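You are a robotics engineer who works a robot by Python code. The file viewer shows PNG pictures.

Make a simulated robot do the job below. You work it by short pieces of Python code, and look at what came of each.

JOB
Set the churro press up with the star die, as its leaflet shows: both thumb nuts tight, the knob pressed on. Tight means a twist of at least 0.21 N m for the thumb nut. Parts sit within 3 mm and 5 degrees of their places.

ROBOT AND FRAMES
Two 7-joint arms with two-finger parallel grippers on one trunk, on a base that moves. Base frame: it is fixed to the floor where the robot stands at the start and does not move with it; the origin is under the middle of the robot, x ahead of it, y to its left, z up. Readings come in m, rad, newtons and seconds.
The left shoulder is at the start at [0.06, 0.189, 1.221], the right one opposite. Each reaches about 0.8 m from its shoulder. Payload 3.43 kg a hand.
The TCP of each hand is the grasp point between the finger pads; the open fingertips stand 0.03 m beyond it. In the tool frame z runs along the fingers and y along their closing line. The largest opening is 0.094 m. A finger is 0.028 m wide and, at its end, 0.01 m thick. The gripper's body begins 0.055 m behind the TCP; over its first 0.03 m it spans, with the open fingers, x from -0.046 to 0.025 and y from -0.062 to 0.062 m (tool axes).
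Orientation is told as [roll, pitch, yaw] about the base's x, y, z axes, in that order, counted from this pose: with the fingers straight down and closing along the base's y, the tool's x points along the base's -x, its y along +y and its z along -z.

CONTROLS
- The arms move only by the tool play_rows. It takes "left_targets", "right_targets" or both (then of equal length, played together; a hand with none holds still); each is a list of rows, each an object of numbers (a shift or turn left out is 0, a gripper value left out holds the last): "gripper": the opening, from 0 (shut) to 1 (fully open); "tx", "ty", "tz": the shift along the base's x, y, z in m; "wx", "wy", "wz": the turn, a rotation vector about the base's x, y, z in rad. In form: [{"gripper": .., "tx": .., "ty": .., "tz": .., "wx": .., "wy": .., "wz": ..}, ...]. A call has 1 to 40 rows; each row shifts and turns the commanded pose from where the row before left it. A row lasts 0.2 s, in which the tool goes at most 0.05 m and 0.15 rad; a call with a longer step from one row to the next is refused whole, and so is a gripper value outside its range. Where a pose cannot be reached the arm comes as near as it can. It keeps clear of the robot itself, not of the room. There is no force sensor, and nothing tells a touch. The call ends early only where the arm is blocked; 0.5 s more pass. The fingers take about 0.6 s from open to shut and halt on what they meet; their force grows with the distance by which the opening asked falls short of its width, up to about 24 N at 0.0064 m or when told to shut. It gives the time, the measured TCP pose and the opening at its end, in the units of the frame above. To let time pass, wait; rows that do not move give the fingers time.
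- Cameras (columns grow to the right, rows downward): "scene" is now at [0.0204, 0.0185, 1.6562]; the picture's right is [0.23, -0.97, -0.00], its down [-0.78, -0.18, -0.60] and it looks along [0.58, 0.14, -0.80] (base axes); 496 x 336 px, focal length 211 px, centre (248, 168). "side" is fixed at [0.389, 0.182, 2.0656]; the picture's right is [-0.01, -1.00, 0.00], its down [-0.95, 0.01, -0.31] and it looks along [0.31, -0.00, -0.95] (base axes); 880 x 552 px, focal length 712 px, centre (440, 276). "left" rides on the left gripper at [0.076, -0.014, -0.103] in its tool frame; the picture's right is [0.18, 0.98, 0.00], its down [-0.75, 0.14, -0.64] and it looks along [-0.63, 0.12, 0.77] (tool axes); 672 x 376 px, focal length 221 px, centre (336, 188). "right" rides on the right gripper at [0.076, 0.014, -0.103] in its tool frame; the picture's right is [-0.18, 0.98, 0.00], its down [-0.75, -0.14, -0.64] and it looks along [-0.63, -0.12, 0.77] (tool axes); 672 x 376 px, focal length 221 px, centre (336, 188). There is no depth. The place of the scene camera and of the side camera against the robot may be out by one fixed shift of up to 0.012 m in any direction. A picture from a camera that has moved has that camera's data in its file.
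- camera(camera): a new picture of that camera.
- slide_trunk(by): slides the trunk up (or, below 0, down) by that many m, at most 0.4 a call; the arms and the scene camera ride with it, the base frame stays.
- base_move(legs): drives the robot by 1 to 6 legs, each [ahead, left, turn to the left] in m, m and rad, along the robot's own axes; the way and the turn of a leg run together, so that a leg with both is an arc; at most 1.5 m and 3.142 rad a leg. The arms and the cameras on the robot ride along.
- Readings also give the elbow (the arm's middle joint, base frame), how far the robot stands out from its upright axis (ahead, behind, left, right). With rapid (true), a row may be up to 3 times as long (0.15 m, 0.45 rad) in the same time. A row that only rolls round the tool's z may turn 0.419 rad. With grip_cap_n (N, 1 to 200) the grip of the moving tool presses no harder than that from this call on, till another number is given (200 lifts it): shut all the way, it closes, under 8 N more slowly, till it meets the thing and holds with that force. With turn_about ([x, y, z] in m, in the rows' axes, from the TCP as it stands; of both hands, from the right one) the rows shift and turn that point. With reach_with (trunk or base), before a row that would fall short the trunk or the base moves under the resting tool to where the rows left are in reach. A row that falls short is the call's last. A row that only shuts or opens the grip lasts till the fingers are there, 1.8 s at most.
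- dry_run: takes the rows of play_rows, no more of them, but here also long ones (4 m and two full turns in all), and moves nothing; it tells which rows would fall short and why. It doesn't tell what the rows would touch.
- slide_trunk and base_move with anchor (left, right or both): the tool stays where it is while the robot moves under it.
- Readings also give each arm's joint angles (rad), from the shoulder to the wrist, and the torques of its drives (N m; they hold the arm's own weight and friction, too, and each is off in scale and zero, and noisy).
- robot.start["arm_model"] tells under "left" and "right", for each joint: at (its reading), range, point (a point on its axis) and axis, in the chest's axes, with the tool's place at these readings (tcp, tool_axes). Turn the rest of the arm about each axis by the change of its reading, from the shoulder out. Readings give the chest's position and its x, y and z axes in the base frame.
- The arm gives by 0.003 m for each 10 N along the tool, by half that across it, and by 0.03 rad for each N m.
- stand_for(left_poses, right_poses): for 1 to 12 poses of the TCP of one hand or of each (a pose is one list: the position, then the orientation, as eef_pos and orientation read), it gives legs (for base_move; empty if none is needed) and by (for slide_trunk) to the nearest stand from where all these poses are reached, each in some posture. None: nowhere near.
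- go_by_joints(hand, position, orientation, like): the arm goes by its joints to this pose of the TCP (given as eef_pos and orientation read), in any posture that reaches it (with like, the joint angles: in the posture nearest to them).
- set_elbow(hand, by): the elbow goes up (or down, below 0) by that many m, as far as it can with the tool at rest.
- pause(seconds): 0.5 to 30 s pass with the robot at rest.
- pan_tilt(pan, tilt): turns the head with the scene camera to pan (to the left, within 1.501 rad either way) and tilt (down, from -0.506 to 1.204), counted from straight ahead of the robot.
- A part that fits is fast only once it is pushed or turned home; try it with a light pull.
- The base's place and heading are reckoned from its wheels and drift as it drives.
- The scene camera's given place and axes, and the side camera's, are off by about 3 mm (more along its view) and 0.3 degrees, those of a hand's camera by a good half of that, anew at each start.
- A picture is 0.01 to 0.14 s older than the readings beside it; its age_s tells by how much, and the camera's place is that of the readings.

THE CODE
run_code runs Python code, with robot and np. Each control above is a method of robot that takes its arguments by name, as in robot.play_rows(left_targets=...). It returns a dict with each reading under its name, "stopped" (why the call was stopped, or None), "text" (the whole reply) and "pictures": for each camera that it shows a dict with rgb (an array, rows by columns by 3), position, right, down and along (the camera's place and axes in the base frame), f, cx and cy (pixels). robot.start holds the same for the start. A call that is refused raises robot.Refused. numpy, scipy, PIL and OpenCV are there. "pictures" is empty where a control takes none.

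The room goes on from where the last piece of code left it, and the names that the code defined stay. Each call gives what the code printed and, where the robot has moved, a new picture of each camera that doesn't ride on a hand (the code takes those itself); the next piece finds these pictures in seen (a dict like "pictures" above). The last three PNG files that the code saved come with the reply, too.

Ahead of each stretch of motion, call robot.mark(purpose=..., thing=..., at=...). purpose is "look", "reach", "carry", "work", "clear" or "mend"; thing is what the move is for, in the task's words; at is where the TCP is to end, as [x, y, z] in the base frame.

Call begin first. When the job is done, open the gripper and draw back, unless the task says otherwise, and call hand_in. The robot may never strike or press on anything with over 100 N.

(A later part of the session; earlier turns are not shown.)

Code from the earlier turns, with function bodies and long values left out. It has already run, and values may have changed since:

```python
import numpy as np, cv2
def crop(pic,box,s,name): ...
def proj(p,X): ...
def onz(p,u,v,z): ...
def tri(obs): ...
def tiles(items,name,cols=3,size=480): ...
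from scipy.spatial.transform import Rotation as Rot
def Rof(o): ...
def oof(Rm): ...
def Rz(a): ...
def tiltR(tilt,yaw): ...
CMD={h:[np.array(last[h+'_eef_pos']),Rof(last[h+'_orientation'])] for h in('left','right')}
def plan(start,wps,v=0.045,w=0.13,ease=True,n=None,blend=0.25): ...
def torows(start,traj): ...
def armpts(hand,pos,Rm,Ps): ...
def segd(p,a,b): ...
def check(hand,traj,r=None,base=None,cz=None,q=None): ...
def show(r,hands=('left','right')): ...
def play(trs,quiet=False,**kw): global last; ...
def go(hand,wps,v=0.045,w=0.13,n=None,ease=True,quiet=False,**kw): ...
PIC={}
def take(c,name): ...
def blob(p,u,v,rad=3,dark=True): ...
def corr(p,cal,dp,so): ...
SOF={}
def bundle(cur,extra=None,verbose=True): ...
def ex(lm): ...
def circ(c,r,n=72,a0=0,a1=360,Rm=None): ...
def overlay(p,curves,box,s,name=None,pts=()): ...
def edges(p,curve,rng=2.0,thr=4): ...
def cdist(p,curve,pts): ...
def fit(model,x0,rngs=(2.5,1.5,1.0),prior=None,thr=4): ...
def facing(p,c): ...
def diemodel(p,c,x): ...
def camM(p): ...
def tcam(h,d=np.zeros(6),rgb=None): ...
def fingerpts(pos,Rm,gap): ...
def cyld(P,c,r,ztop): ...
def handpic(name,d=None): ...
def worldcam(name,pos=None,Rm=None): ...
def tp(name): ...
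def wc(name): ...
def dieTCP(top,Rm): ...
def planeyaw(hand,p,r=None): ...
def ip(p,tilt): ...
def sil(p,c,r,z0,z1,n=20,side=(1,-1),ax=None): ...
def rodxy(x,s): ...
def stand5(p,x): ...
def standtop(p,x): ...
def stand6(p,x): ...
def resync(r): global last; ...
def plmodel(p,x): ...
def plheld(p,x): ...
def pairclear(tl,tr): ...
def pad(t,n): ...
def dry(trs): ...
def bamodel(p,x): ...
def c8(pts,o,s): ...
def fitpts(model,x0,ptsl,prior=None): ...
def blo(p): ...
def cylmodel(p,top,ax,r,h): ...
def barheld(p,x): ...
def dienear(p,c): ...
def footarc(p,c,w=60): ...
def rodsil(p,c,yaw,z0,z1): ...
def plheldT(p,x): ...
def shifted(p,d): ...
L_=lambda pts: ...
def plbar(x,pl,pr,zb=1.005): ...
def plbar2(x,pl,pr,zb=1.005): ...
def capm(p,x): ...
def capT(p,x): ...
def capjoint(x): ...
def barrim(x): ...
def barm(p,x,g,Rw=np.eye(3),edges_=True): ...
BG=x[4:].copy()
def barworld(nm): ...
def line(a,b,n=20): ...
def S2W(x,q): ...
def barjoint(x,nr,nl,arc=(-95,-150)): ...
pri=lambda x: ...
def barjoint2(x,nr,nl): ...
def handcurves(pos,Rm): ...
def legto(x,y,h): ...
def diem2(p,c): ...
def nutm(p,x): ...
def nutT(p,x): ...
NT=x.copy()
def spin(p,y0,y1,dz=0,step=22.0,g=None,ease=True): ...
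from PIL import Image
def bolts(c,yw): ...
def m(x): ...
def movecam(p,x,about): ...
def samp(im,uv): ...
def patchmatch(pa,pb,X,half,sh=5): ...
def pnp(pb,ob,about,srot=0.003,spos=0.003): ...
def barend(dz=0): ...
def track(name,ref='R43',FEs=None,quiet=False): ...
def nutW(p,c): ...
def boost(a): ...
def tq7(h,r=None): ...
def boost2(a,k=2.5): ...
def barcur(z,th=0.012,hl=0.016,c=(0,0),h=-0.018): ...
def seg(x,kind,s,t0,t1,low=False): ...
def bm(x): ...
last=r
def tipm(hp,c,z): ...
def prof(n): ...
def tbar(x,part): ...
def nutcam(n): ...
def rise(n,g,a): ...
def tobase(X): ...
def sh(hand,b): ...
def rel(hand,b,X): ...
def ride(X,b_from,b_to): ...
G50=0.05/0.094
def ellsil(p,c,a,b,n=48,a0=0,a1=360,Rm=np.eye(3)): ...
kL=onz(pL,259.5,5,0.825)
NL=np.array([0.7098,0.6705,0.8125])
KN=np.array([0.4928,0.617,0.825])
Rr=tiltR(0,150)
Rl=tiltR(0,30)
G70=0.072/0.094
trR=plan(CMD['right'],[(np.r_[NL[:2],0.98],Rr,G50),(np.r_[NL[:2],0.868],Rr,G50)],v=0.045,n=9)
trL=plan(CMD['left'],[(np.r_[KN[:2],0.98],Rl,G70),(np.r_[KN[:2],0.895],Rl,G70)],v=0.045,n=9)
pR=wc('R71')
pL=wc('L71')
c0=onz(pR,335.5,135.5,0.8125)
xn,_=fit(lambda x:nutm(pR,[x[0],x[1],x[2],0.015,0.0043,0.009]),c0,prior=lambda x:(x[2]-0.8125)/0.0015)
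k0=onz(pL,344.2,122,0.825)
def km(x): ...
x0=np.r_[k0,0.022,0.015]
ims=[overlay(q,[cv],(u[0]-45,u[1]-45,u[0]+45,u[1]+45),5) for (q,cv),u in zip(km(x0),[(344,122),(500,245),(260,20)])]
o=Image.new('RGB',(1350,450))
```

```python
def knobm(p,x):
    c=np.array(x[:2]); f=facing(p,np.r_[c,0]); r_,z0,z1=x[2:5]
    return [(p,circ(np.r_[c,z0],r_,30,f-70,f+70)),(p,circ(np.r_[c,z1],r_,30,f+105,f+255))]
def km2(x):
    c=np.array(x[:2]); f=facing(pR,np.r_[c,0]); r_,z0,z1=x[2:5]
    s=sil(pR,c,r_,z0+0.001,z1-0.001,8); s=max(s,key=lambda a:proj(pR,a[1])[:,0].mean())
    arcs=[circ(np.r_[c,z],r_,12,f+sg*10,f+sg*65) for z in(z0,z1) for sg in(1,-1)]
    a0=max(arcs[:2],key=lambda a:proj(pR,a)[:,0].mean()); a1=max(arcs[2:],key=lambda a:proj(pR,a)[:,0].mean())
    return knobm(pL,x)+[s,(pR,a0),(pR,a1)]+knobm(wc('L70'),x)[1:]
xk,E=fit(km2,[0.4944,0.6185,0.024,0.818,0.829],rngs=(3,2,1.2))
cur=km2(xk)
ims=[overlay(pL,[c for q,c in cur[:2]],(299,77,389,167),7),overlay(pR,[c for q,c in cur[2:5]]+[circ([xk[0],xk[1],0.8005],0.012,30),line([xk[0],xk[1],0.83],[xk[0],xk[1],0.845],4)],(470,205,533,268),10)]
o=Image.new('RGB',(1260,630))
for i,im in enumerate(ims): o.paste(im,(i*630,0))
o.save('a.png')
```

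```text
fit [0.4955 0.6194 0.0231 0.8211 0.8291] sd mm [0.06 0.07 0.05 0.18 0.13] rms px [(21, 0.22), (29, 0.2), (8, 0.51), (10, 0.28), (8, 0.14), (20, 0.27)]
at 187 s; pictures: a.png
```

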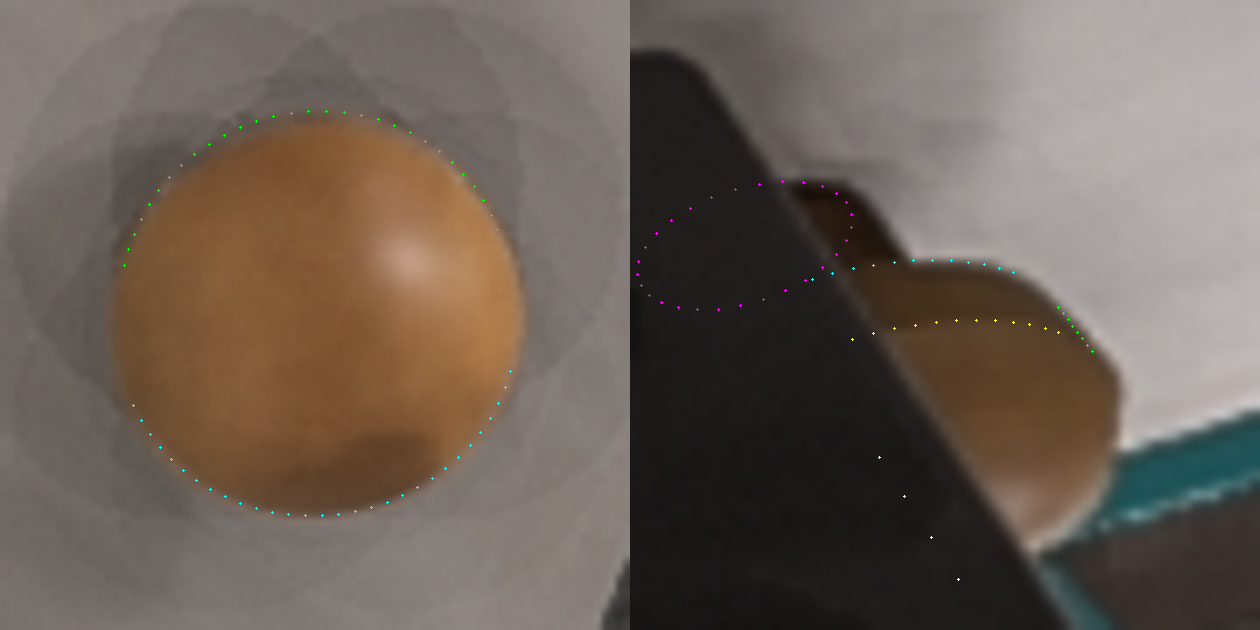

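```python
PR,RmR=tp('R71'); PL,RmL=tp('L71')
tR=CMD['right'][0]+(np.array([xn[0],xn[1],0.8143+0.0195])-PR)
tL=CMD['left'][0]+(np.array([xk[0],xk[1],0.840])-PL); print(tR,tL)
trR=plan(CMD['right'],[(tR+[0,0,0.018],Rr,None),(tR,Rr,None)],n=4)
trL=plan(CMD['left'],[(tL+[0,0,0.03],Rl,None),(tL,Rl,None)],n=4)
print(pairclear(trL,trR))
if dry({'left':trL,'right':trR}):
    r=play({'left':trL,'right':trR})
    take('right','R72'); take('left','L72')
    hp=handpic('R72'); xb,_=fit(lambda x:nutT(hp,x),NT,prior=lambda x:(x-NT)/0.003)
    pL=wc('L72'); xk2,_=fit(lambda x:knobm(pL,[x[0],x[1],xk[2],xk[3]+x[2],xk[4]+x[2]]),[xk[0],xk[1],0],rngs=(4,2.5,1.2),prior=lambda x:x[2]/0.0007)
    PL,RmL=tp('L72'); print('knob in tool',RmL.T@(np.r_[xk2[:2],xk[4]+xk2[2]]-PL))
    o=Image.new('RGB',(1400,700)); o.paste(overlay(hp,[c for _,c in nutT(hp,xb)],(265,90,405,230),5),(0,0)); o.paste(overlay(pL,[c for _,c in knobm(pL,[xk2[0],xk2[1],xk[2],xk[3]+xk2[2],xk[4]+xk2[2]])],(265,90,405,230),5),(700,0)); o.save('a.png')
```

```text
[0.7079 0.6708 0.8323] [0.4888 0.6218 0.8398]
[0.033, 0.031, 0.029, 0.029]
every row is in reach
left [0.4928, 0.6194, 0.8419] [0.005, 0.001, 0.529] gap 0.0715 
  q [-0.623, 1.25, 0.648, 1.412, 0.023, -0.169, 0.431] tq [-0.07, -9.21, -3.8, 0.55, 0.14, 0.07, 0.07] elb [0.5007, 0.6208, 1.3185]
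  cmd [0.4888 0.6218 0.8398] [0.     0.     0.5236]  diff [ 0.004  -0.0024  0.0021] [0.0038 0.0034 0.0054]
right [0.7086, 0.6686, 0.8345] [0.007, -0.003, 2.631] gap 0.0505 
  q [-0.264, 1.737, -0.099, 1.141, 0.0, 0.367, -1.667] tq [-0.19, -18.34, -8.25, -2.52, -0.01, -0.06, -0.02] elb [0.638, 0.5618, 1.2821]
  cmd [0.7079 0.6708 0.8323] [0.    0.    2.618]  diff [ 0.0007 -0.0022  0.0022] [-0.0046  0.0061  0.013 ]
t 188.2 stopped None base [0.2864, 0.4114, 0.696] chest [0.2912, 0.4141, 1.3526]
fit [-0.0013 -0.0012  0.0202] sd mm [0.15 0.05 0.25] rms px [(30, 0.09), (20, 0.17), (24, 0.2)]
fit [0.4944 0.6196 0.0025] sd mm [0.1  0.11 0.21] rms px [(26, 0.47), (28, 0.44)]
knob in tool [-0.0015 -0.0007  0.0103]
at 188 s; pictures: scene, side, a.png
```

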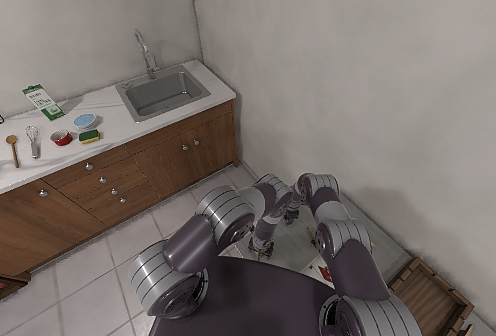

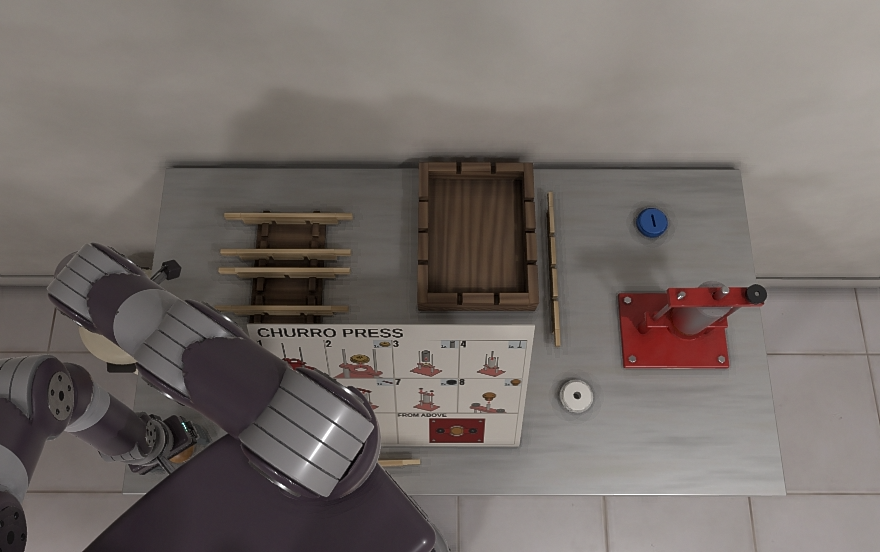

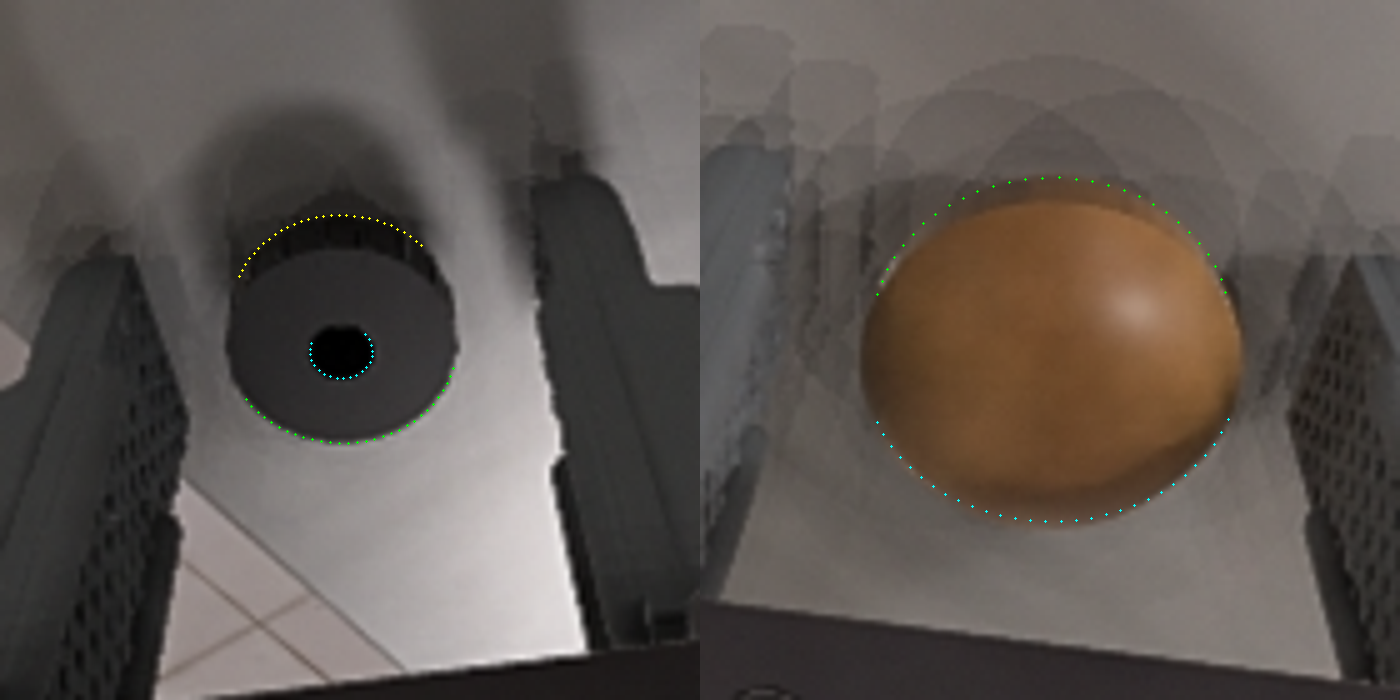

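```python
tR=tR+Rr@[-0.0012,-0.0008,0]; tL=tL+Rl@[-0.0012,-0.0007,0]
r=play({'right':[(tR,Rr,None),(tR,Rr,0.0)],'left':[(tL,Rl,None),(tL,Rl,0.0)]})
take('right','R73'); take('left','L73')
hp=handpic('R73'); NT2,_=fit(lambda x:nutT(hp,x),NT,prior=lambda x:(x-NT)/0.003)
hl=handpic('L73')
def knobT(p,x):
    c=np.array(x[:3]); return [(p,circ(c+[0,0,0.008],x[3],30,-60,45)),(p,circ(c,x[3],30,115,235)),(p,circ(c,x[3],30,-60,45))]
KT,_=fit(lambda x:knobT(hl,x),[0,0,0.011,0.0235],rngs=(3,2,1.2),prior=lambda x:(x-[0,0,0.012,0.0235])/[0.003,0.003,0.002,0.0005])
o=Image.new('RGB',(1400,700)); o.paste(overlay(hp,[c for _,c in nutT(hp,NT2)],(265,90,405,230),5),(0,0)); o.paste(overlay(hl,[c for _,c in knobT(hl,KT)],(265,90,405,230),5),(700,0)); o.save('a.png')
```

```text
right [0.7109, 0.671, 0.8334] [0.006, -0.002, 2.627] gap 0.0274 
  q [-0.265, 1.744, -0.103, 1.129, 0.003, 0.377, -1.669] tq [0.16, -18.0, -8.64, -3.08, 0.05, -0.01, -0.06] elb [0.6356, 0.5629, 1.2793]
  cmd [0.7072 0.6721 0.8323] [0.    0.    2.618]  diff [ 0.0037 -0.0011  0.0011] [-0.0042  0.0047  0.009 ]
left [0.4933, 0.6196, 0.8416] [0.006, -0.006, 0.53] gap 0.0459 
  q [-0.627, 1.251, 0.648, 1.41, 0.052, -0.175, 0.403] tq [0.29, -9.01, -4.13, 0.31, 0.03, 0.11, 0.08] elb [0.5053, 0.6185, 1.3187]
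  cmd [0.4902 0.6218 0.8398] [0.     0.     0.5236]  diff [ 0.0031 -0.0022  0.0018] [ 0.0082 -0.0022  0.0064]
t 189.4 stopped None base [0.2864, 0.4114, 0.696] chest [0.2911, 0.4139, 1.3526]
fit [-0.0008 -0.0004  0.0193] sd mm [0.13 0.01 0.21] rms px [(23, 0.12), (20, 0.15), (30, 0.25)]
fit [-0.0123  0.0022  0.0273  0.0272] sd mm [2.16 0.42 3.26 0.7 ] rms px [(24, 0.4), (28, 0.61), (26, 0.33)]
at 189 s; pictures: scene, side, a.png
```

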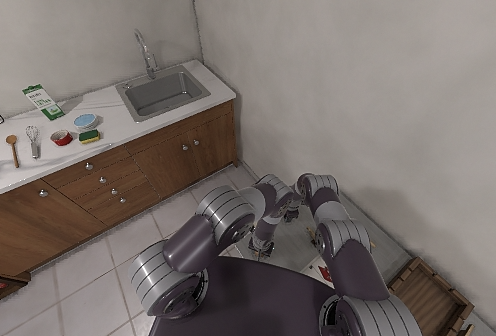

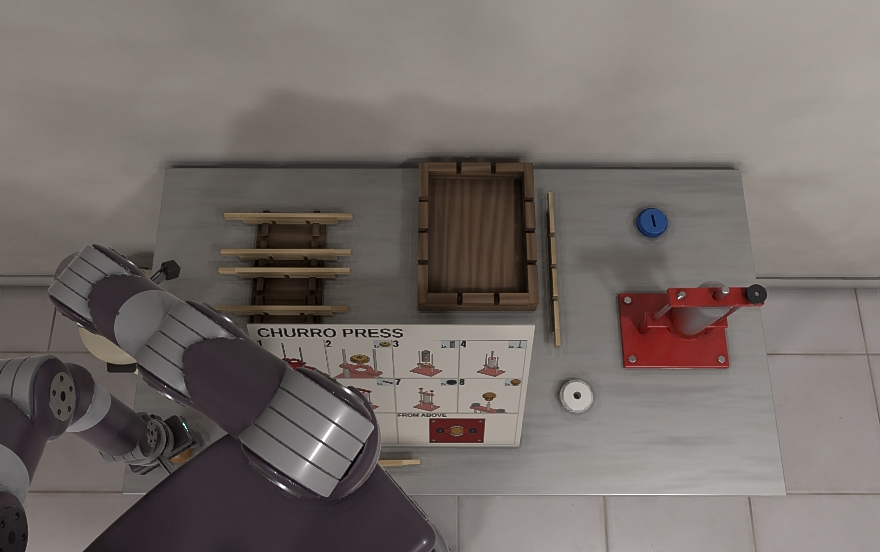

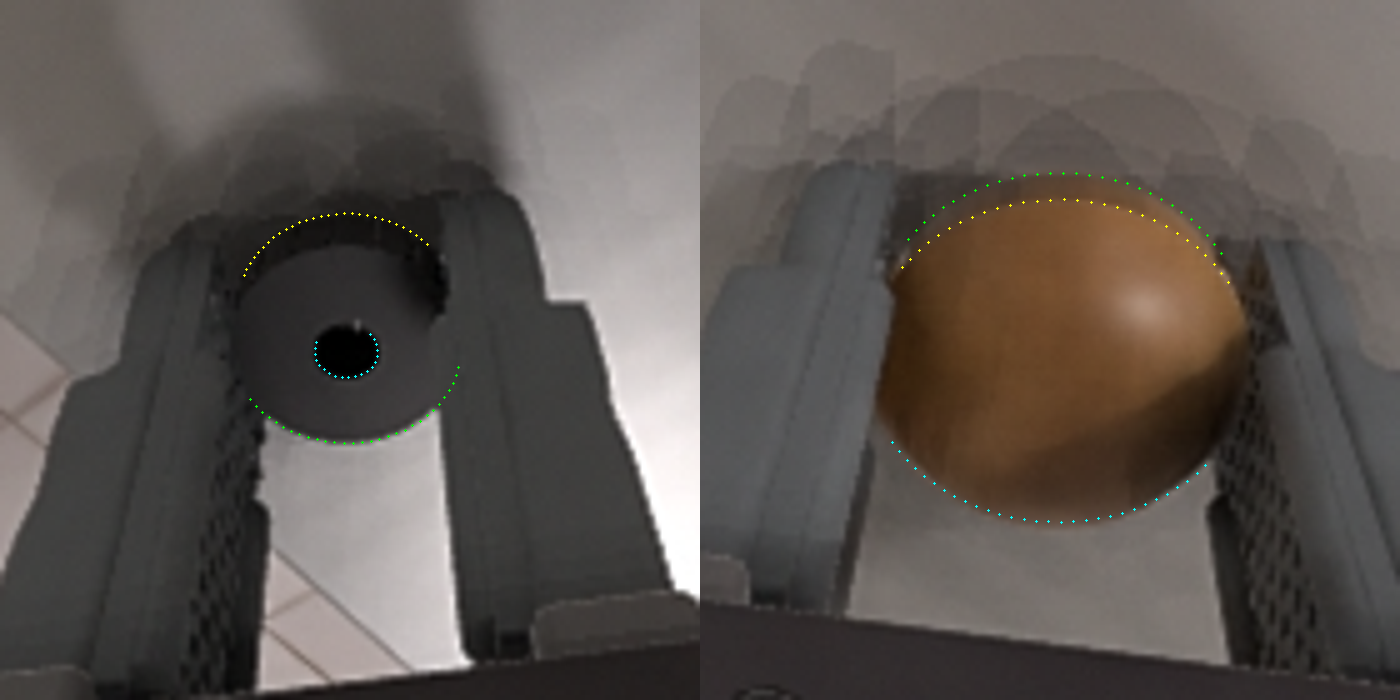

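```python
B6=(0.375,0.0,np.radians(-3)); Bn=tuple(last['robot x, y, heading']); dy=np.degrees(Bn[2]-B6[2])
HRt=ride([0.684,-0.198,1.135],B6,Bn); HLt=ride([0.655,0.06,1.15],B6,Bn); print(HRt,HLt,dy)
Rr2=tiltR(0,160+dy); Rl2=tiltR(0,-35+dy)
trR=plan(CMD['right'],[([0.705,0.66,0.96],tiltR(0,165),None),([0.69,0.60,1.12],tiltR(0,188),None),(HRt,Rr2,None)],v=0.047)
trL=plan(CMD['left'],[([0.488,0.624,0.92],Rl,None),(HLt,Rl2,None)],n=len(trR)-1)
for t in trR: print(np.round(t[0],3))
print(pairclear(trL,trR))
if dry({'left':trL,'right':trR}):
    robot.mark(purpose='carry',thing='second thumb nut and knob',at=[0.684,-0.198,1.07])
    r=play({'left':trL,'right':trR})
    take('right','R74'); take('left','L74')
    hp=handpic('R74'); NT2,_=fit(lambda x:nutT(hp,x),NT,prior=lambda x:(x-NT)/0.003)
    tiles([(PIC['R74']['rgb'],(335,160),70),(PIC['L74']['rgb'],(335,160),70)],'a.png',2,600)
```

```text
[0.6476 0.4766 1.135 ] [0.4508 0.6459 1.15  ] 42.877862541105294
[0.707 0.67  0.857]
[0.706 0.666 0.901]
[0.705 0.659 0.945]
[0.702 0.648 0.987]
[0.699 0.634 1.029]
[0.695 0.618 1.07 ]
[0.688 0.596 1.102]
[0.678 0.564 1.121]
[0.664 0.525 1.129]
[0.653 0.491 1.133]
[0.648 0.477 1.135]
[0.027, 0.029, 0.035, 0.045, 0.06, 0.08, 0.104, 0.108, 0.096, 0.101, 0.107]
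every row is in reach
left [0.4553, 0.6436, 1.15] [0.004, 0.0, 0.141] gap 0.0459 
  q [-0.506, 0.18, 0.504, 2.253, -0.019, 0.202, -0.031] tq [0.01, -5.66, -5.34, -1.41, -0.03, 0.08, 0.1] elb [0.365, 0.6253, 1.6125]
  cmd [0.4508 0.6459 1.15  ] [0.     0.     0.1375]  diff [ 0.0045 -0.0023  0.    ] [0.004  0.0006 0.0035]
right [0.6496, 0.4759, 1.1371] [0.001, -0.001, -2.737] gap 0.0274 
  q [-0.021, 0.475, 0.126, 2.433, -0.017, 0.108, -2.808] tq [-0.43, -11.52, -6.19, -2.02, 0.03, -0.02, -0.08] elb [0.6015, 0.4335, 1.6079]
  cmd [0.6476 0.4766 1.135 ] [ 0.      0.     -2.7423]  diff [ 0.002  -0.0007  0.0021] [-0.0013  0.0005  0.0053]
t 192.0 stopped None base [0.2864, 0.4114, 0.696] chest [0.2908, 0.4139, 1.3548]
fit [-0.0007 -0.0004  0.0192] sd mm [0.15 0.06 0.26] rms px [(23, 0.27), (20, 0.34), (30, 0.06)]
at 192 s; pictures: scene, side, a.png
```

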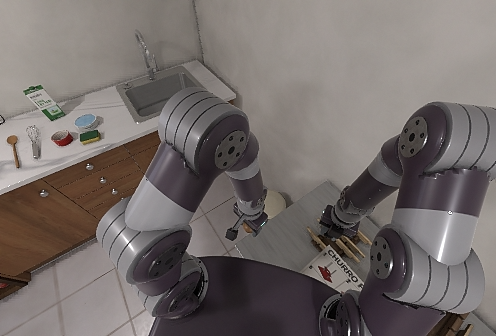

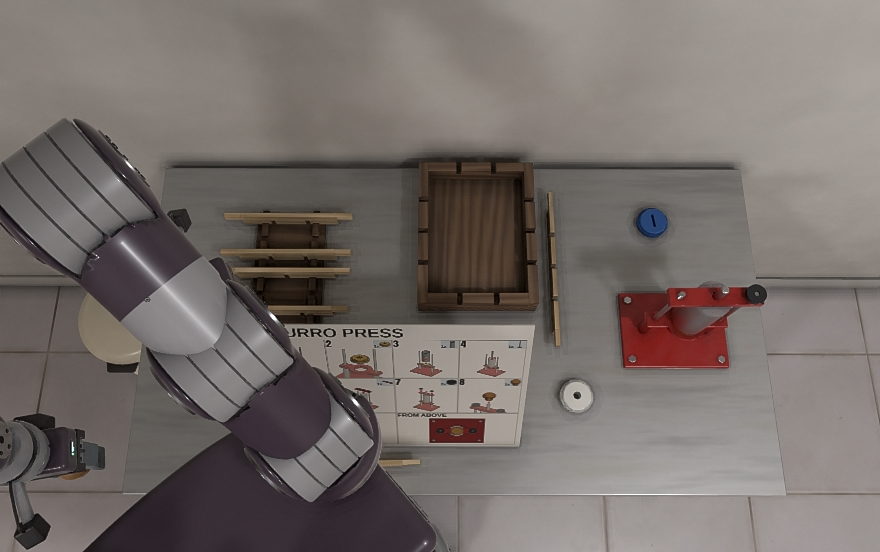

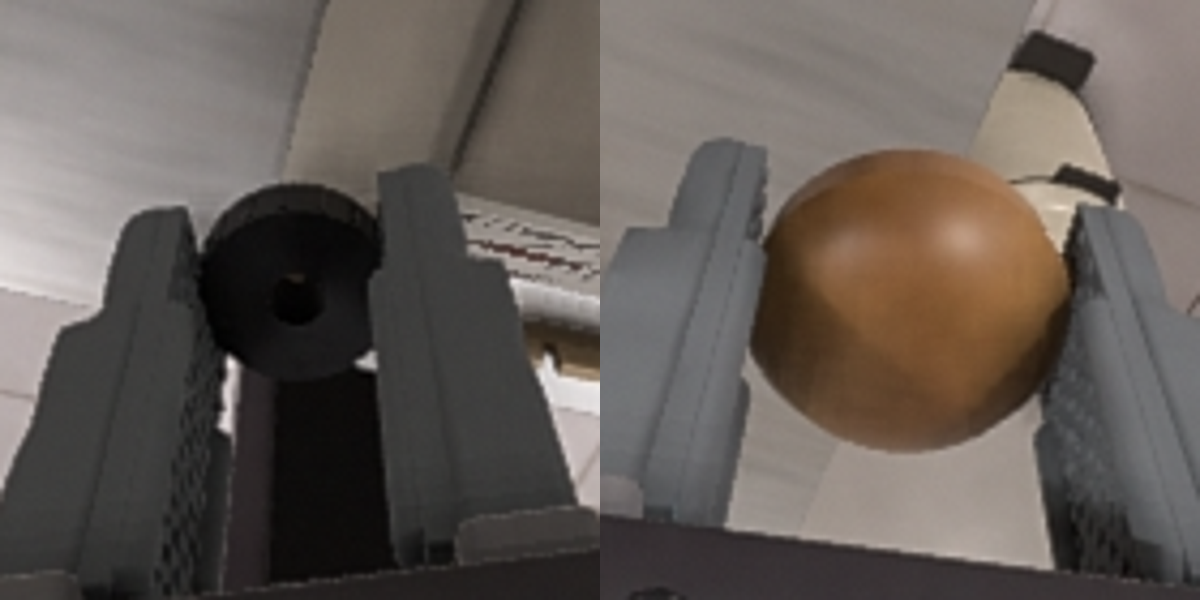

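```python
Bp=tuple(last['robot x, y, heading']); cR=[CMD['right'][0].copy(),CMD['right'][1].copy()]; cL=[CMD['left'][0].copy(),CMD['left'][1].copy()]
r=robot.base_move(legs=[legto(*B6)]); print(r['stopped']); resync(r); STAND=6; show(r)
Bn=tuple(last['robot x, y, heading'])
print('ridden',ride(cR[0],Bp,Bn),ride(cL[0],Bp,Bn))
CMD['right']=[ride(cR[0],Bp,Bn),Rz(Bn[2]-Bp[2])@cR[1]]; CMD['left']=[ride(cL[0],Bp,Bn),Rz(Bn[2]-Bp[2])@cL[1]]
take('side','D75'); take('right','R75'); take('left','L75'); take('scene','S75')
o=Image.new('RGB',(1344,1504)); o.paste(Image.fromarray(PIC['R75']['rgb']).resize((1344,752),Image.LANCZOS),(0,0)); o.paste(Image.fromarray(PIC['L75']['rgb']).resize((1344,752),Image.LANCZOS),(0,752)); o.save('a.png')
```

```text
None
left [0.6473, 0.0685, 1.1508] [0.005, 0.0, -0.596] gap 0.0459 
  q [-0.497, 0.175, 0.506, 2.26, -0.002, 0.197, -0.058] tq [0.98, -5.96, -5.15, -1.02, 0.18, 0.12, 0.04] elb [0.572, 0.1189, 1.6141]
  cmd [0.6473 0.0685 1.1508] [ 0.005  0.    -0.596]  diff [0. 0. 0.] [0. 0. 0.]
right [0.6788, -0.1882, 1.137] [0.002, 0.001, 2.807] gap 0.0274 
  q [-0.031, 0.473, 0.126, 2.429, -0.054, 0.113, -2.761] tq [-1.09, -11.08, -5.89, -1.88, -0.08, -0.05, -0.04] elb [0.6126, -0.1795, 1.6098]
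  cmd [ 0.6788 -0.1882  1.137 ] [0.002 0.001 2.807]  diff [0. 0. 0.] [0. 0. 0.]
t 194.5 stopped None base [0.3639, 0.0089, -0.042] chest [0.3711, 0.0058, 1.3553]
ridden [ 0.6749 -0.1859  1.135 ] [0.6433 0.0718 1.15  ]
at 194 s; pictures: scene, side, a.png
```

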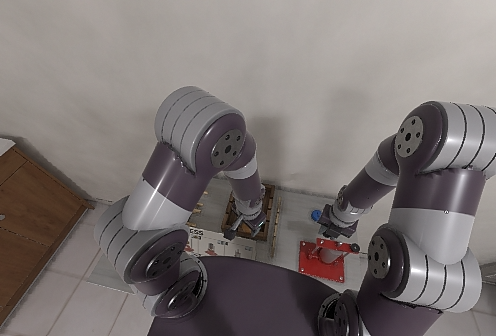

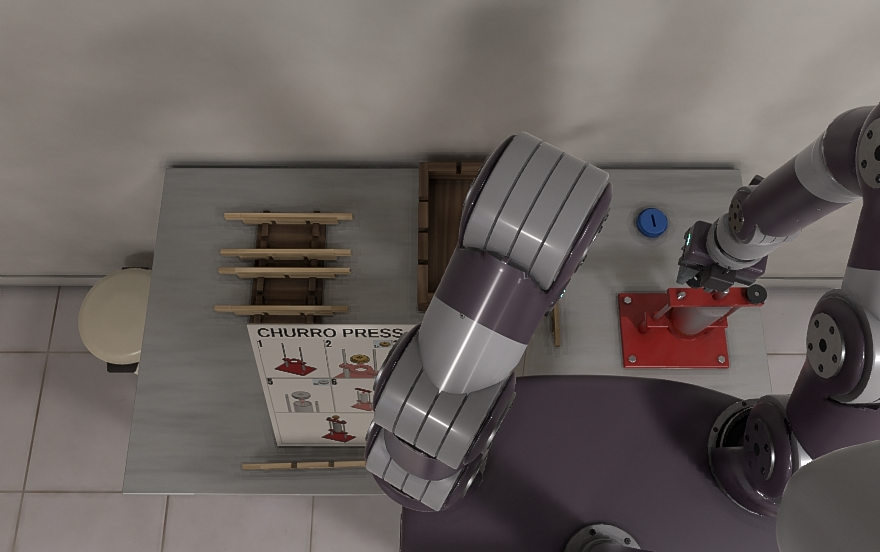

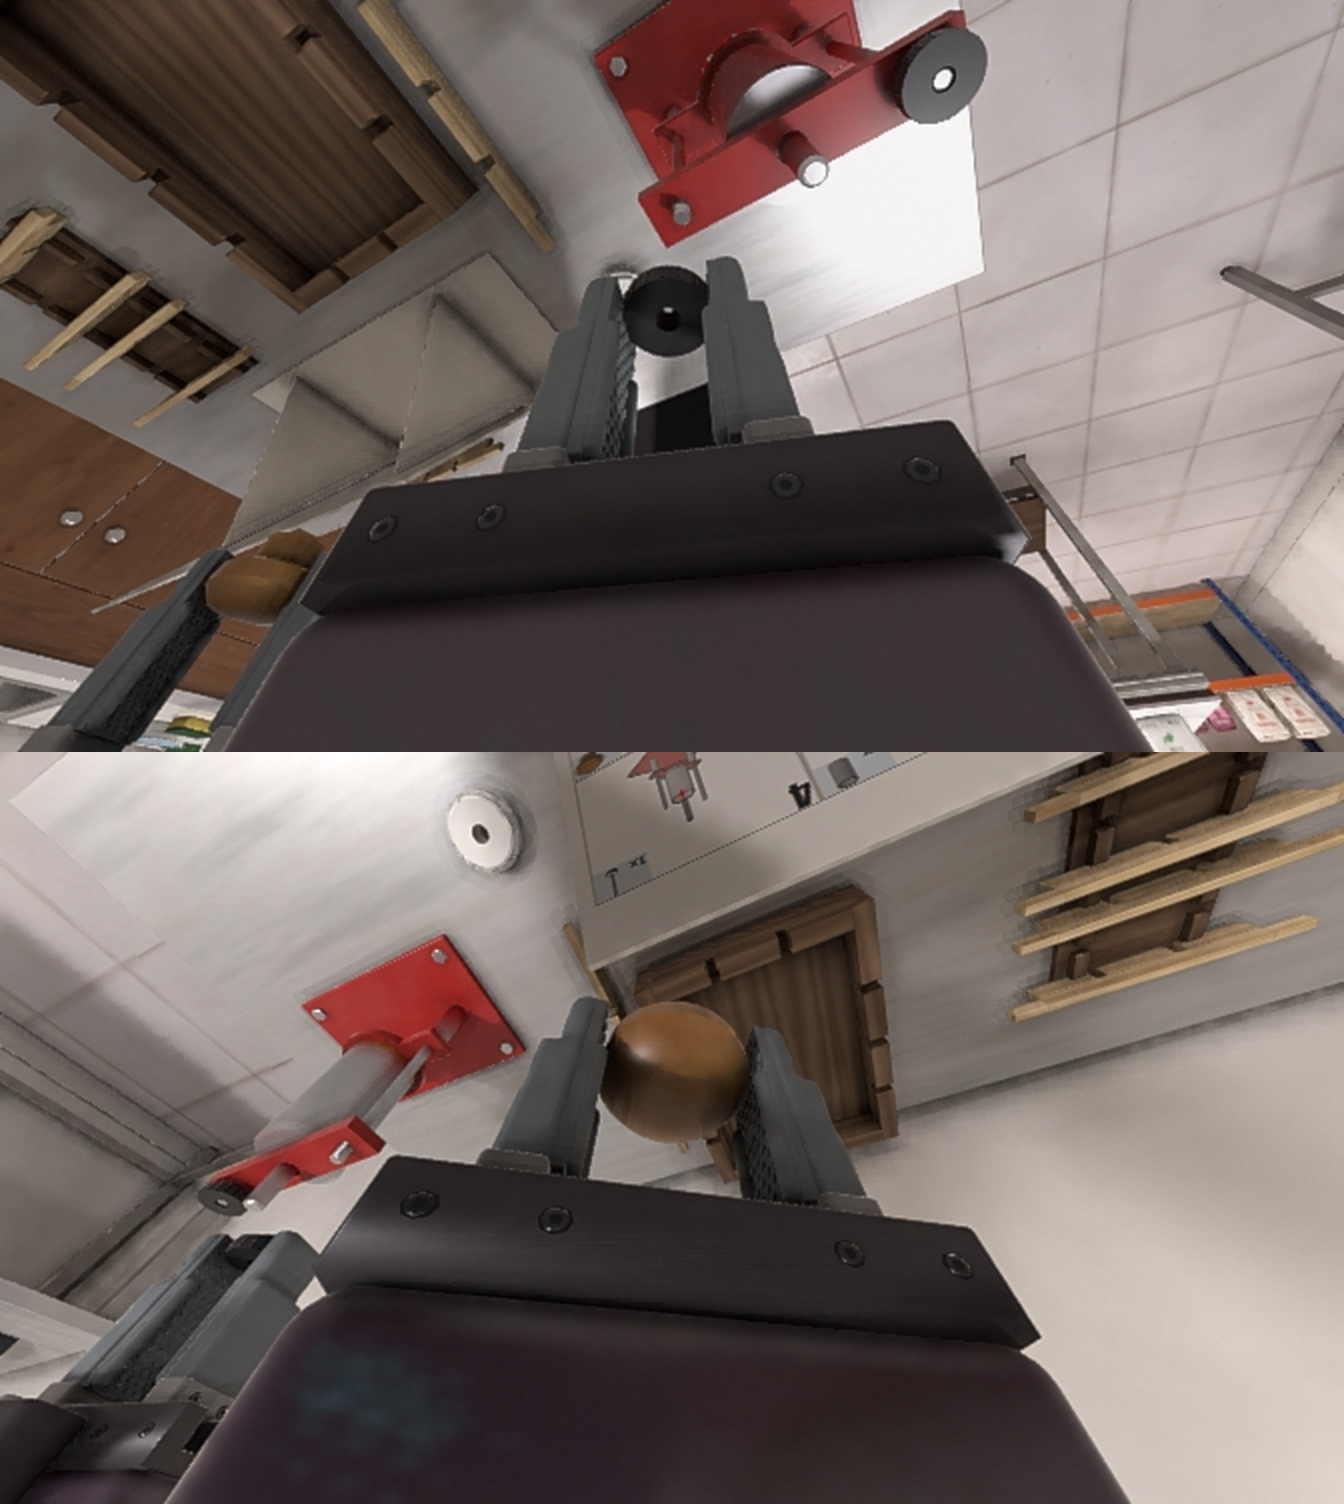

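```python
pR=wc('R75'); pL=wc('L75')
tiles([(pR,(341,106),12),(pR,(407,86),14),(pR,(472,39),14),(pL,(169,203),12),(pL,(125,225),12),(pL,(110,225),12)],'a.png',3,432)
crop(pR,(95,250,175,325),12,'b.png')
```

```text
at 194 s; pictures: a.png, b.png
```

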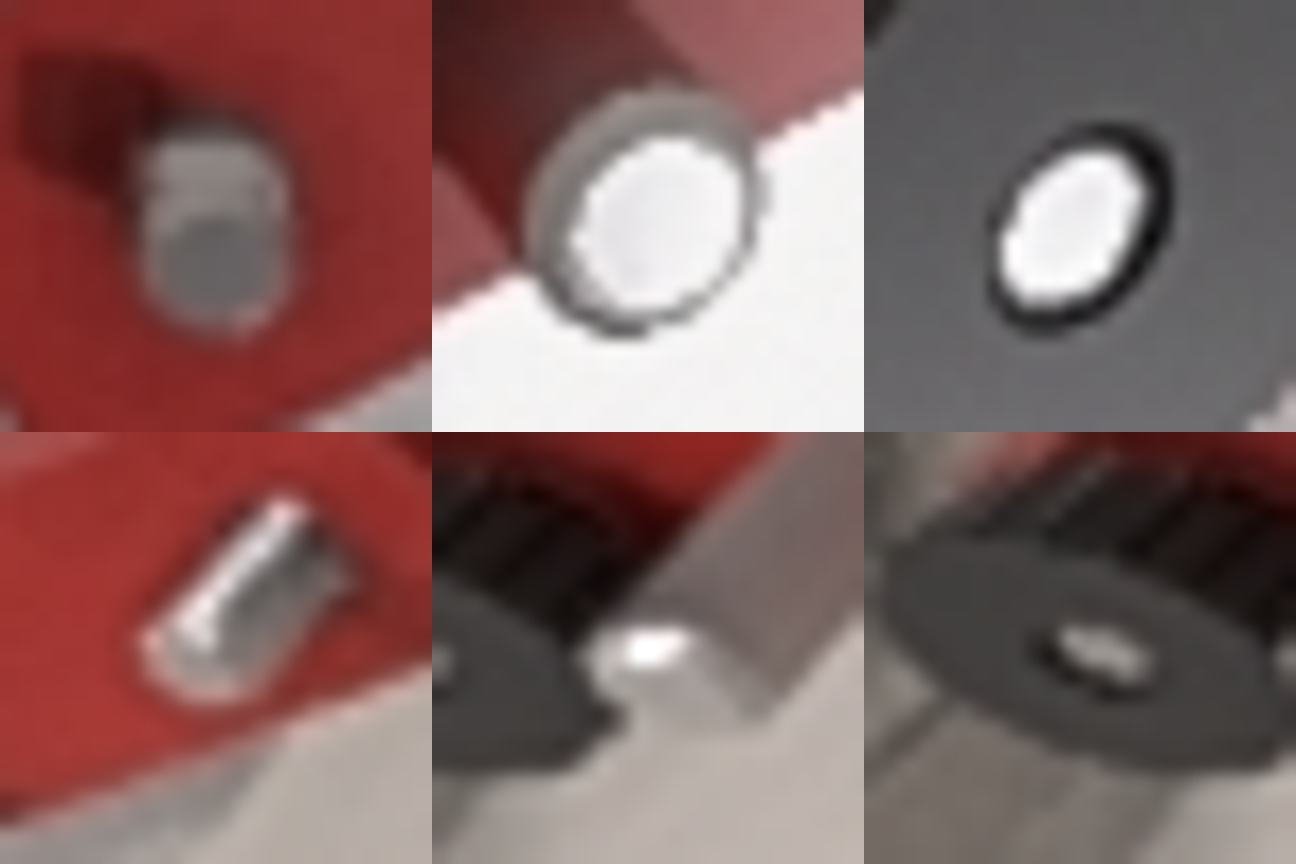

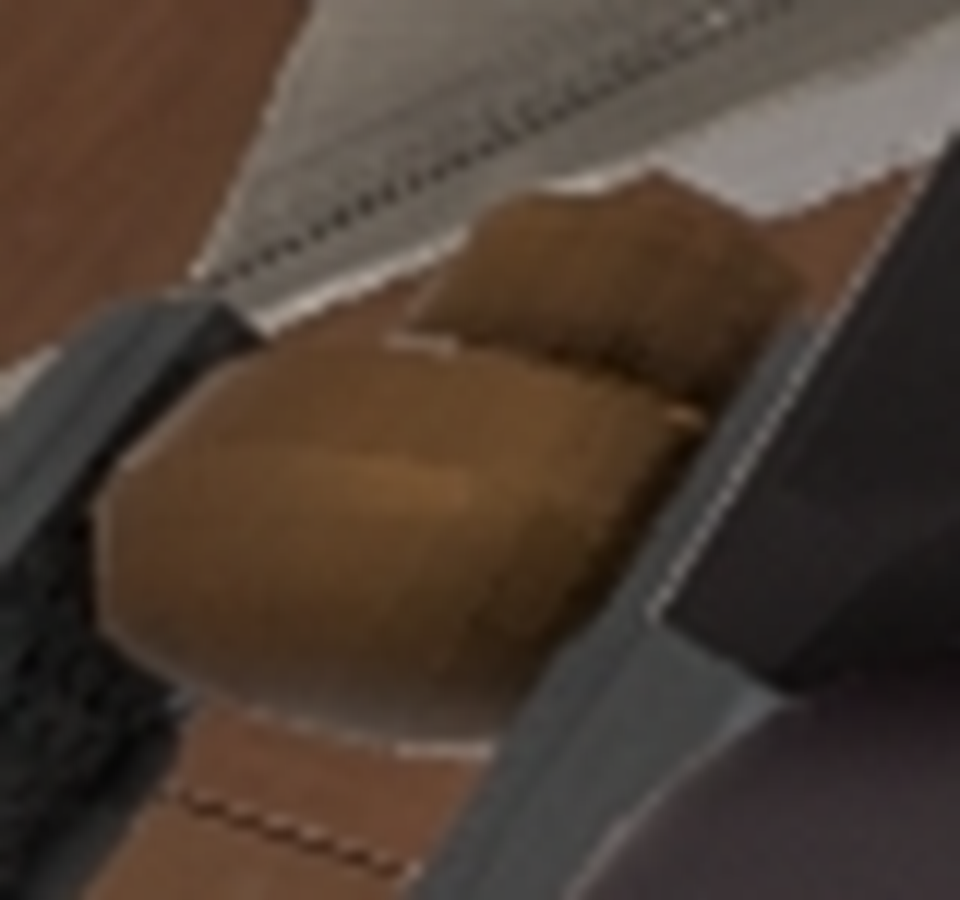

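```python
a=onz(pR,340.8,108.9,1.0378); b=onz(pR,407.8,86.6,1.061); c=onz(pR,471.5,39.7,1.0378); print(a,b,c,np.linalg.norm(a-c),(a+c)/2)
print(tri([(pR,340.8,108.9),(pL,167.8,204.1)]),tri([(pR,471.5,39.7),(pL,111.3,225.4)]))
P,Rm=tp('R75'); Rk=CMD['right'][1]; Yc=float(np.degrees(oof(Rk)[2])); print(Yc,oof(Rk)); Rk=tiltR(0,Yc)
hub=P+Rm@(NT2+[0,0,0.012]); print(hub)
tgt=CMD['right'][0]+(a+[0,0,0.022]-hub); print(tgt)
print(rel('right',Bn,a),rel('right',Bn,c),rel('left',Bn,b))
tr=plan(CMD['right'],[(tgt+[0,0,0.012],Rk,None),(tgt,Rk,None)],n=3)
print(robot.dry_run(right_targets=torows(CMD['right'],tr+[(tgt-[0,0,0.03],Rk,None)]+spin(tgt-[0,0,0.03],Yc,Yc-480,-0.001,step=23.5)))['text'])
```

```text
[ 0.6792 -0.1945  1.0378] [ 0.6765 -0.2508  1.061 ] [ 0.6763 -0.3067  1.0378] 0.11221167276735947 [ 0.6777 -0.2506  1.0378]
(array([ 0.6783, -0.1944,  1.0362]), [[0.3, 0.3], [0.3, 0.1]]) (array([ 0.6757, -0.3073,  1.0365]), [[0.2, 0.1], [0.1, 0.0]])
160.59357726045053 [0.     0.     2.8029]
[ 0.6782 -0.1876  1.1058]
[ 0.6759 -0.1928  1.089 ]
(0.265, 0) (0.289, -23) (0.509, -59)
every row is in reach
at 194 s; pictures: scene, side
```

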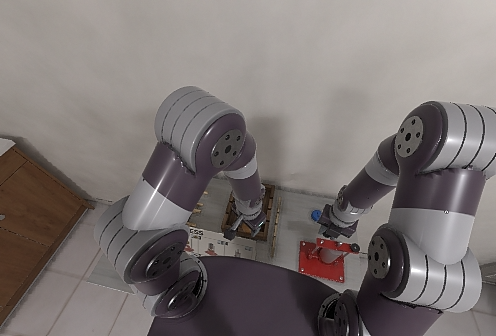

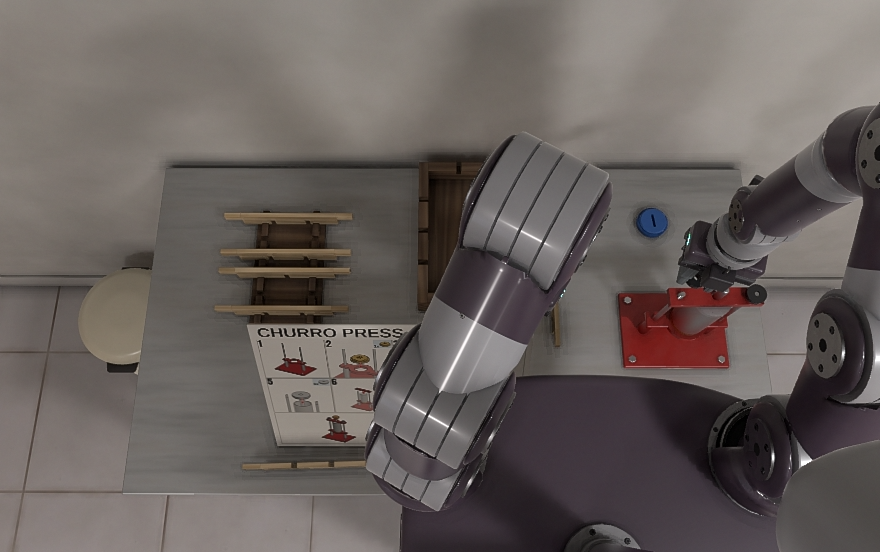

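```python
tgt=CMD['right'][0]+(a+[-0.0003,0,0.006]-hub)
r=play({'right':plan(CMD['right'],[(tgt+[0,0,0.02],Rk,None),(tgt,Rk,None)],n=4)})
take('right','R76'); take('left','L76'); p=wc('R76'); q=wc('L76'); P,Rm=tp('R76')
hub=P+Rm@(NT2+[0,0,0.012]); print('hub',hub)
ia=overlay(p,[circ(b,0.0045,20),circ(c,0.003,16),circ(a,0.003,16)],(290,30,560,200),5)
ia.save('a.png')
overlay(q,[circ(a,0.003,10),circ(hub,0.008,16),circ(hub+[0,0,0.012],0.015,24)],(120,170,210,250),12,'b.png')
```

```text
right [0.6801, -0.193, 1.0743] [0.006, 0.002, 2.809] gap 0.0274 
  q [0.009, 0.469, 0.435, 2.22, -0.297, 0.017, -2.56] tq [-0.26, -11.24, -6.52, -1.16, 0.11, -0.05, -0.09] elb [0.6387, -0.1911, 1.5518]
  cmd [ 0.6756 -0.1928  1.073 ] [0.     0.     2.8029]  diff [ 0.0045 -0.0002  0.0013] [-0.0063  0.0001  0.0061]
t 195.8 stopped None base [0.3639, 0.0089, -0.042] chest [0.3712, 0.0103, 1.3373]
hub [ 0.6795 -0.1926  1.0431]
at 196 s; pictures: scene, side, a.png, b.png
```

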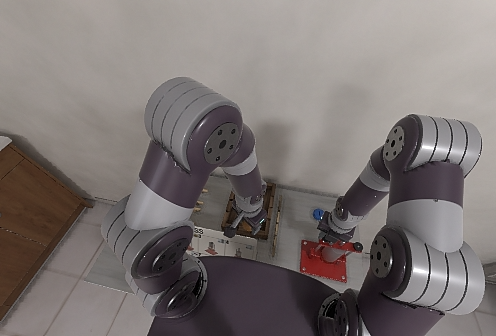

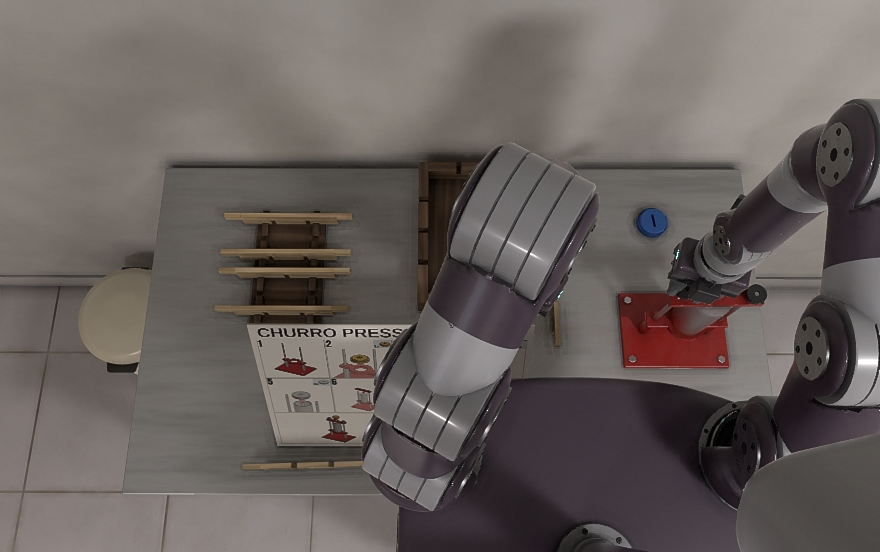

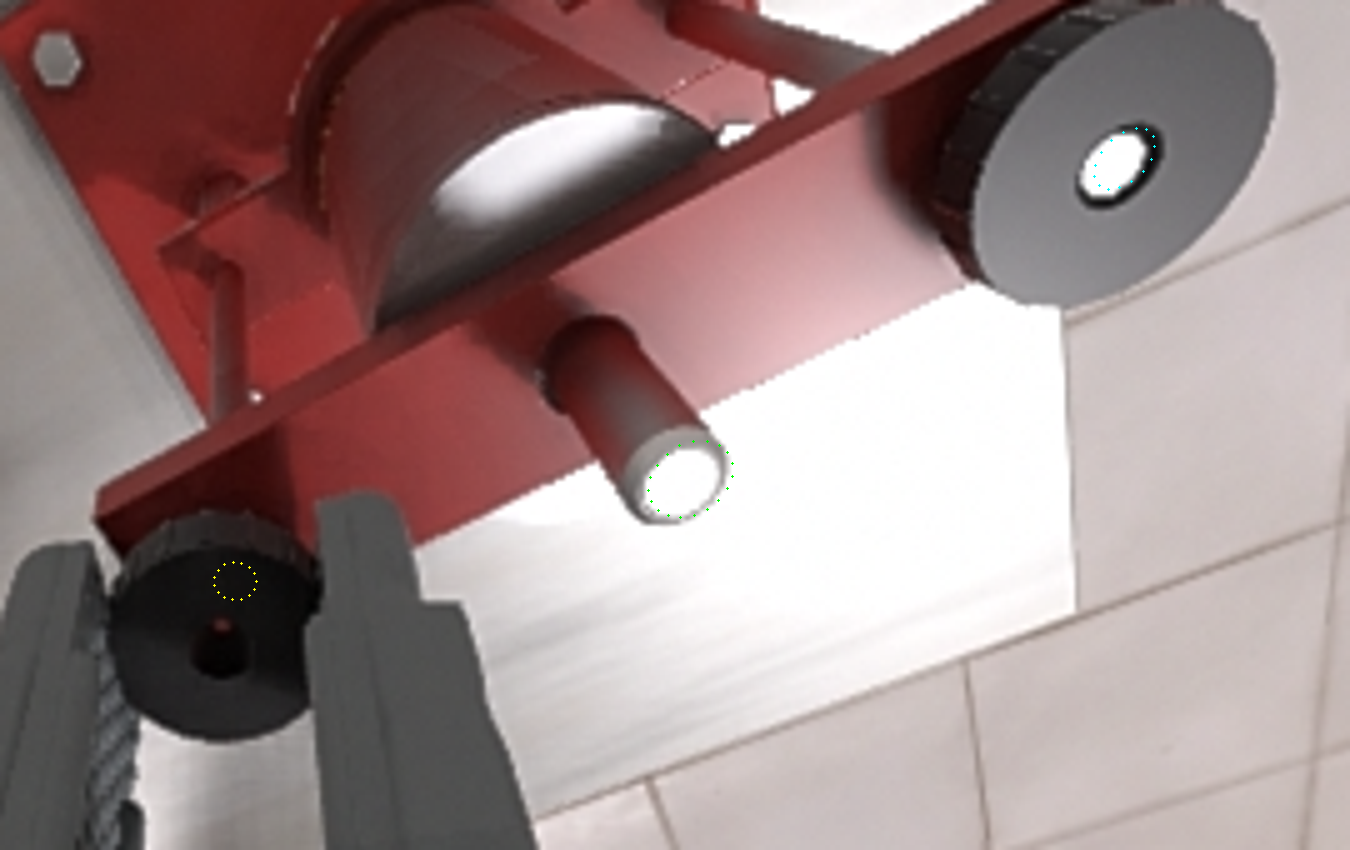

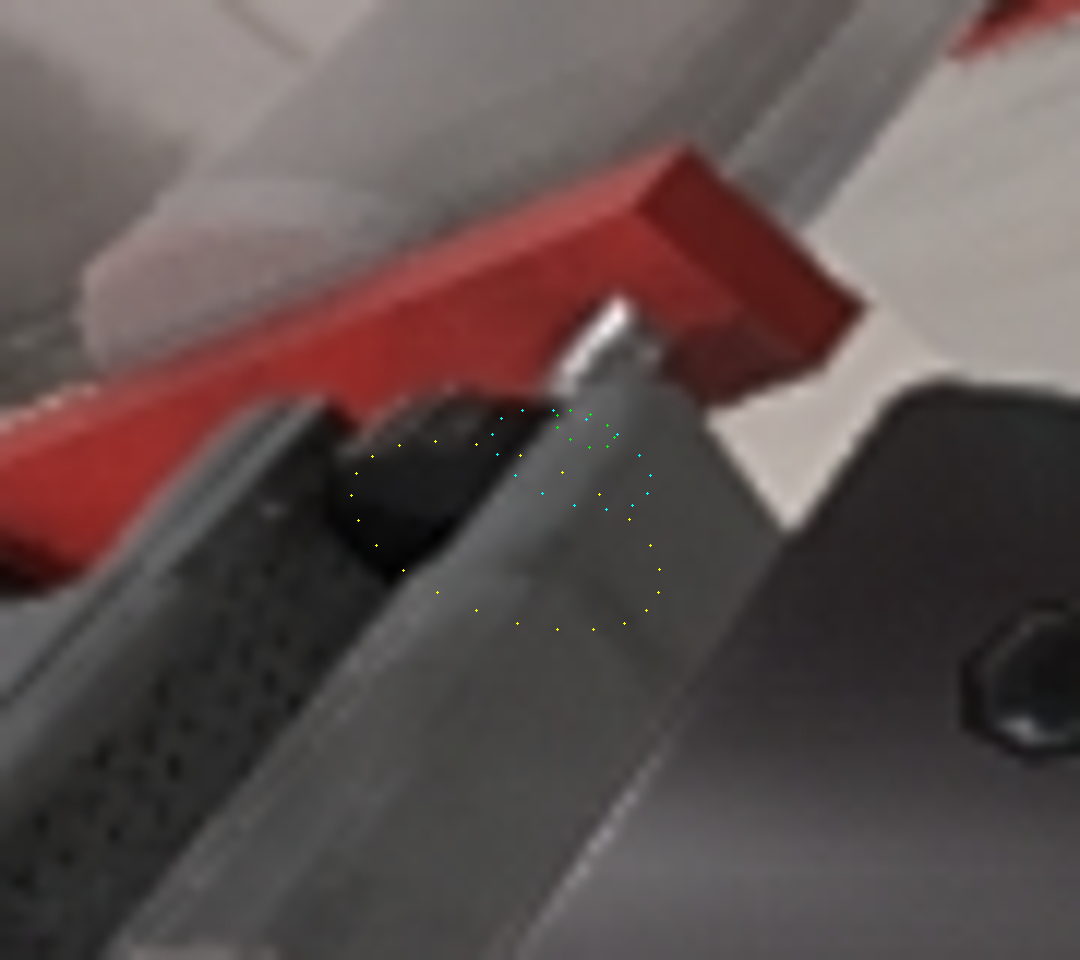

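```python
pa=wc('R75')
FE3=[(onz(pa,309,33,0.8125),0.012),(b,0.0055),(c,0.006),(onz(pa,492,135.5,0.8005),0.02)]
ob=[]
for X,h in FE3:
    u,s=patchmatch(pa,p,X,h); print(np.round(X,4),np.round(u,2),np.round(u-proj(p,X),2),round(s,3)); ob.append((X,u,0.15))
x=pnp(p,ob,P); pt=movecam(p,x,P)
hubt=P+x[:3]+Rot.from_rotvec(x[3:]).as_matrix()@Rm@(NT2+[0,0,0.012]); print('hub true',hubt,'rod',a,'delta',a-hubt)
hp=handpic('R76'); NT3,_=fit(lambda x:nutT(hp,x),NT2,prior=lambda x:(x-NT2)/0.002)
xs,_=fit(lambda x:sil(pt,x,0.004,0.90,1.0,20),a[:2],prior=lambda x:(x-a[:2])/0.001)
xs0,_=fit(lambda x:sil(pa,x,0.004,0.90,0.99,20),a[:2],prior=lambda x:(x-a[:2])/0.001)
overlay(pt,[cv for _,cv in sil(pt,a,0.004,0.90,1.0,12)]+[cv for _,cv in barm(pt,np.r_[(a[:2]+c[:2])/2,1.0247,np.arctan2(*(a-c)[1::-1])],BG)][3:],(300,70,400,160),10,'a.png')
```

```text
[ 0.7357 -0.1723  0.8125] [301.17  41.66] [-0.58  0.59] 0.995
[ 0.6765 -0.2508  1.061 ] [426.16 126.62] [-1.95  0.61] 0.974
[ 0.6763 -0.3067  1.0378] [512.7   62.87] [-2.23  1.03] 0.973
[ 0.3892 -0.4116  0.8005] [505.25 151.54] [-0.26 -0.59] 0.926
pnp mm/mrad [ 0.44 -0.95  0.47  0.21  1.41 -3.12] sd [0.2  0.12 0.26 0.71 0.82 0.88] res [ 0.2 -0.5  0.8  1.3 -0.9 -1.3 -0.   0.8]
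hub true [ 0.6799 -0.1935  1.0436] rod [ 0.6792 -0.1945  1.0378] delta [-0.0007 -0.001  -0.0058]
fit [-0.0001 -0.0004  0.0186] sd mm [0.   0.06 0.07] rms px [(25, 0.2), (19, 0.49), (28, 0.27)]
fit [ 0.6683 -0.1892] sd mm [1.79 0.99] rms px [(12, 0.25), (12, 0.31)]
fit [ 0.6751 -0.1932] sd mm [1.65 0.82] rms px [(14, 0.2), (10, 0.23)]
at 196 s; pictures: a.png
```

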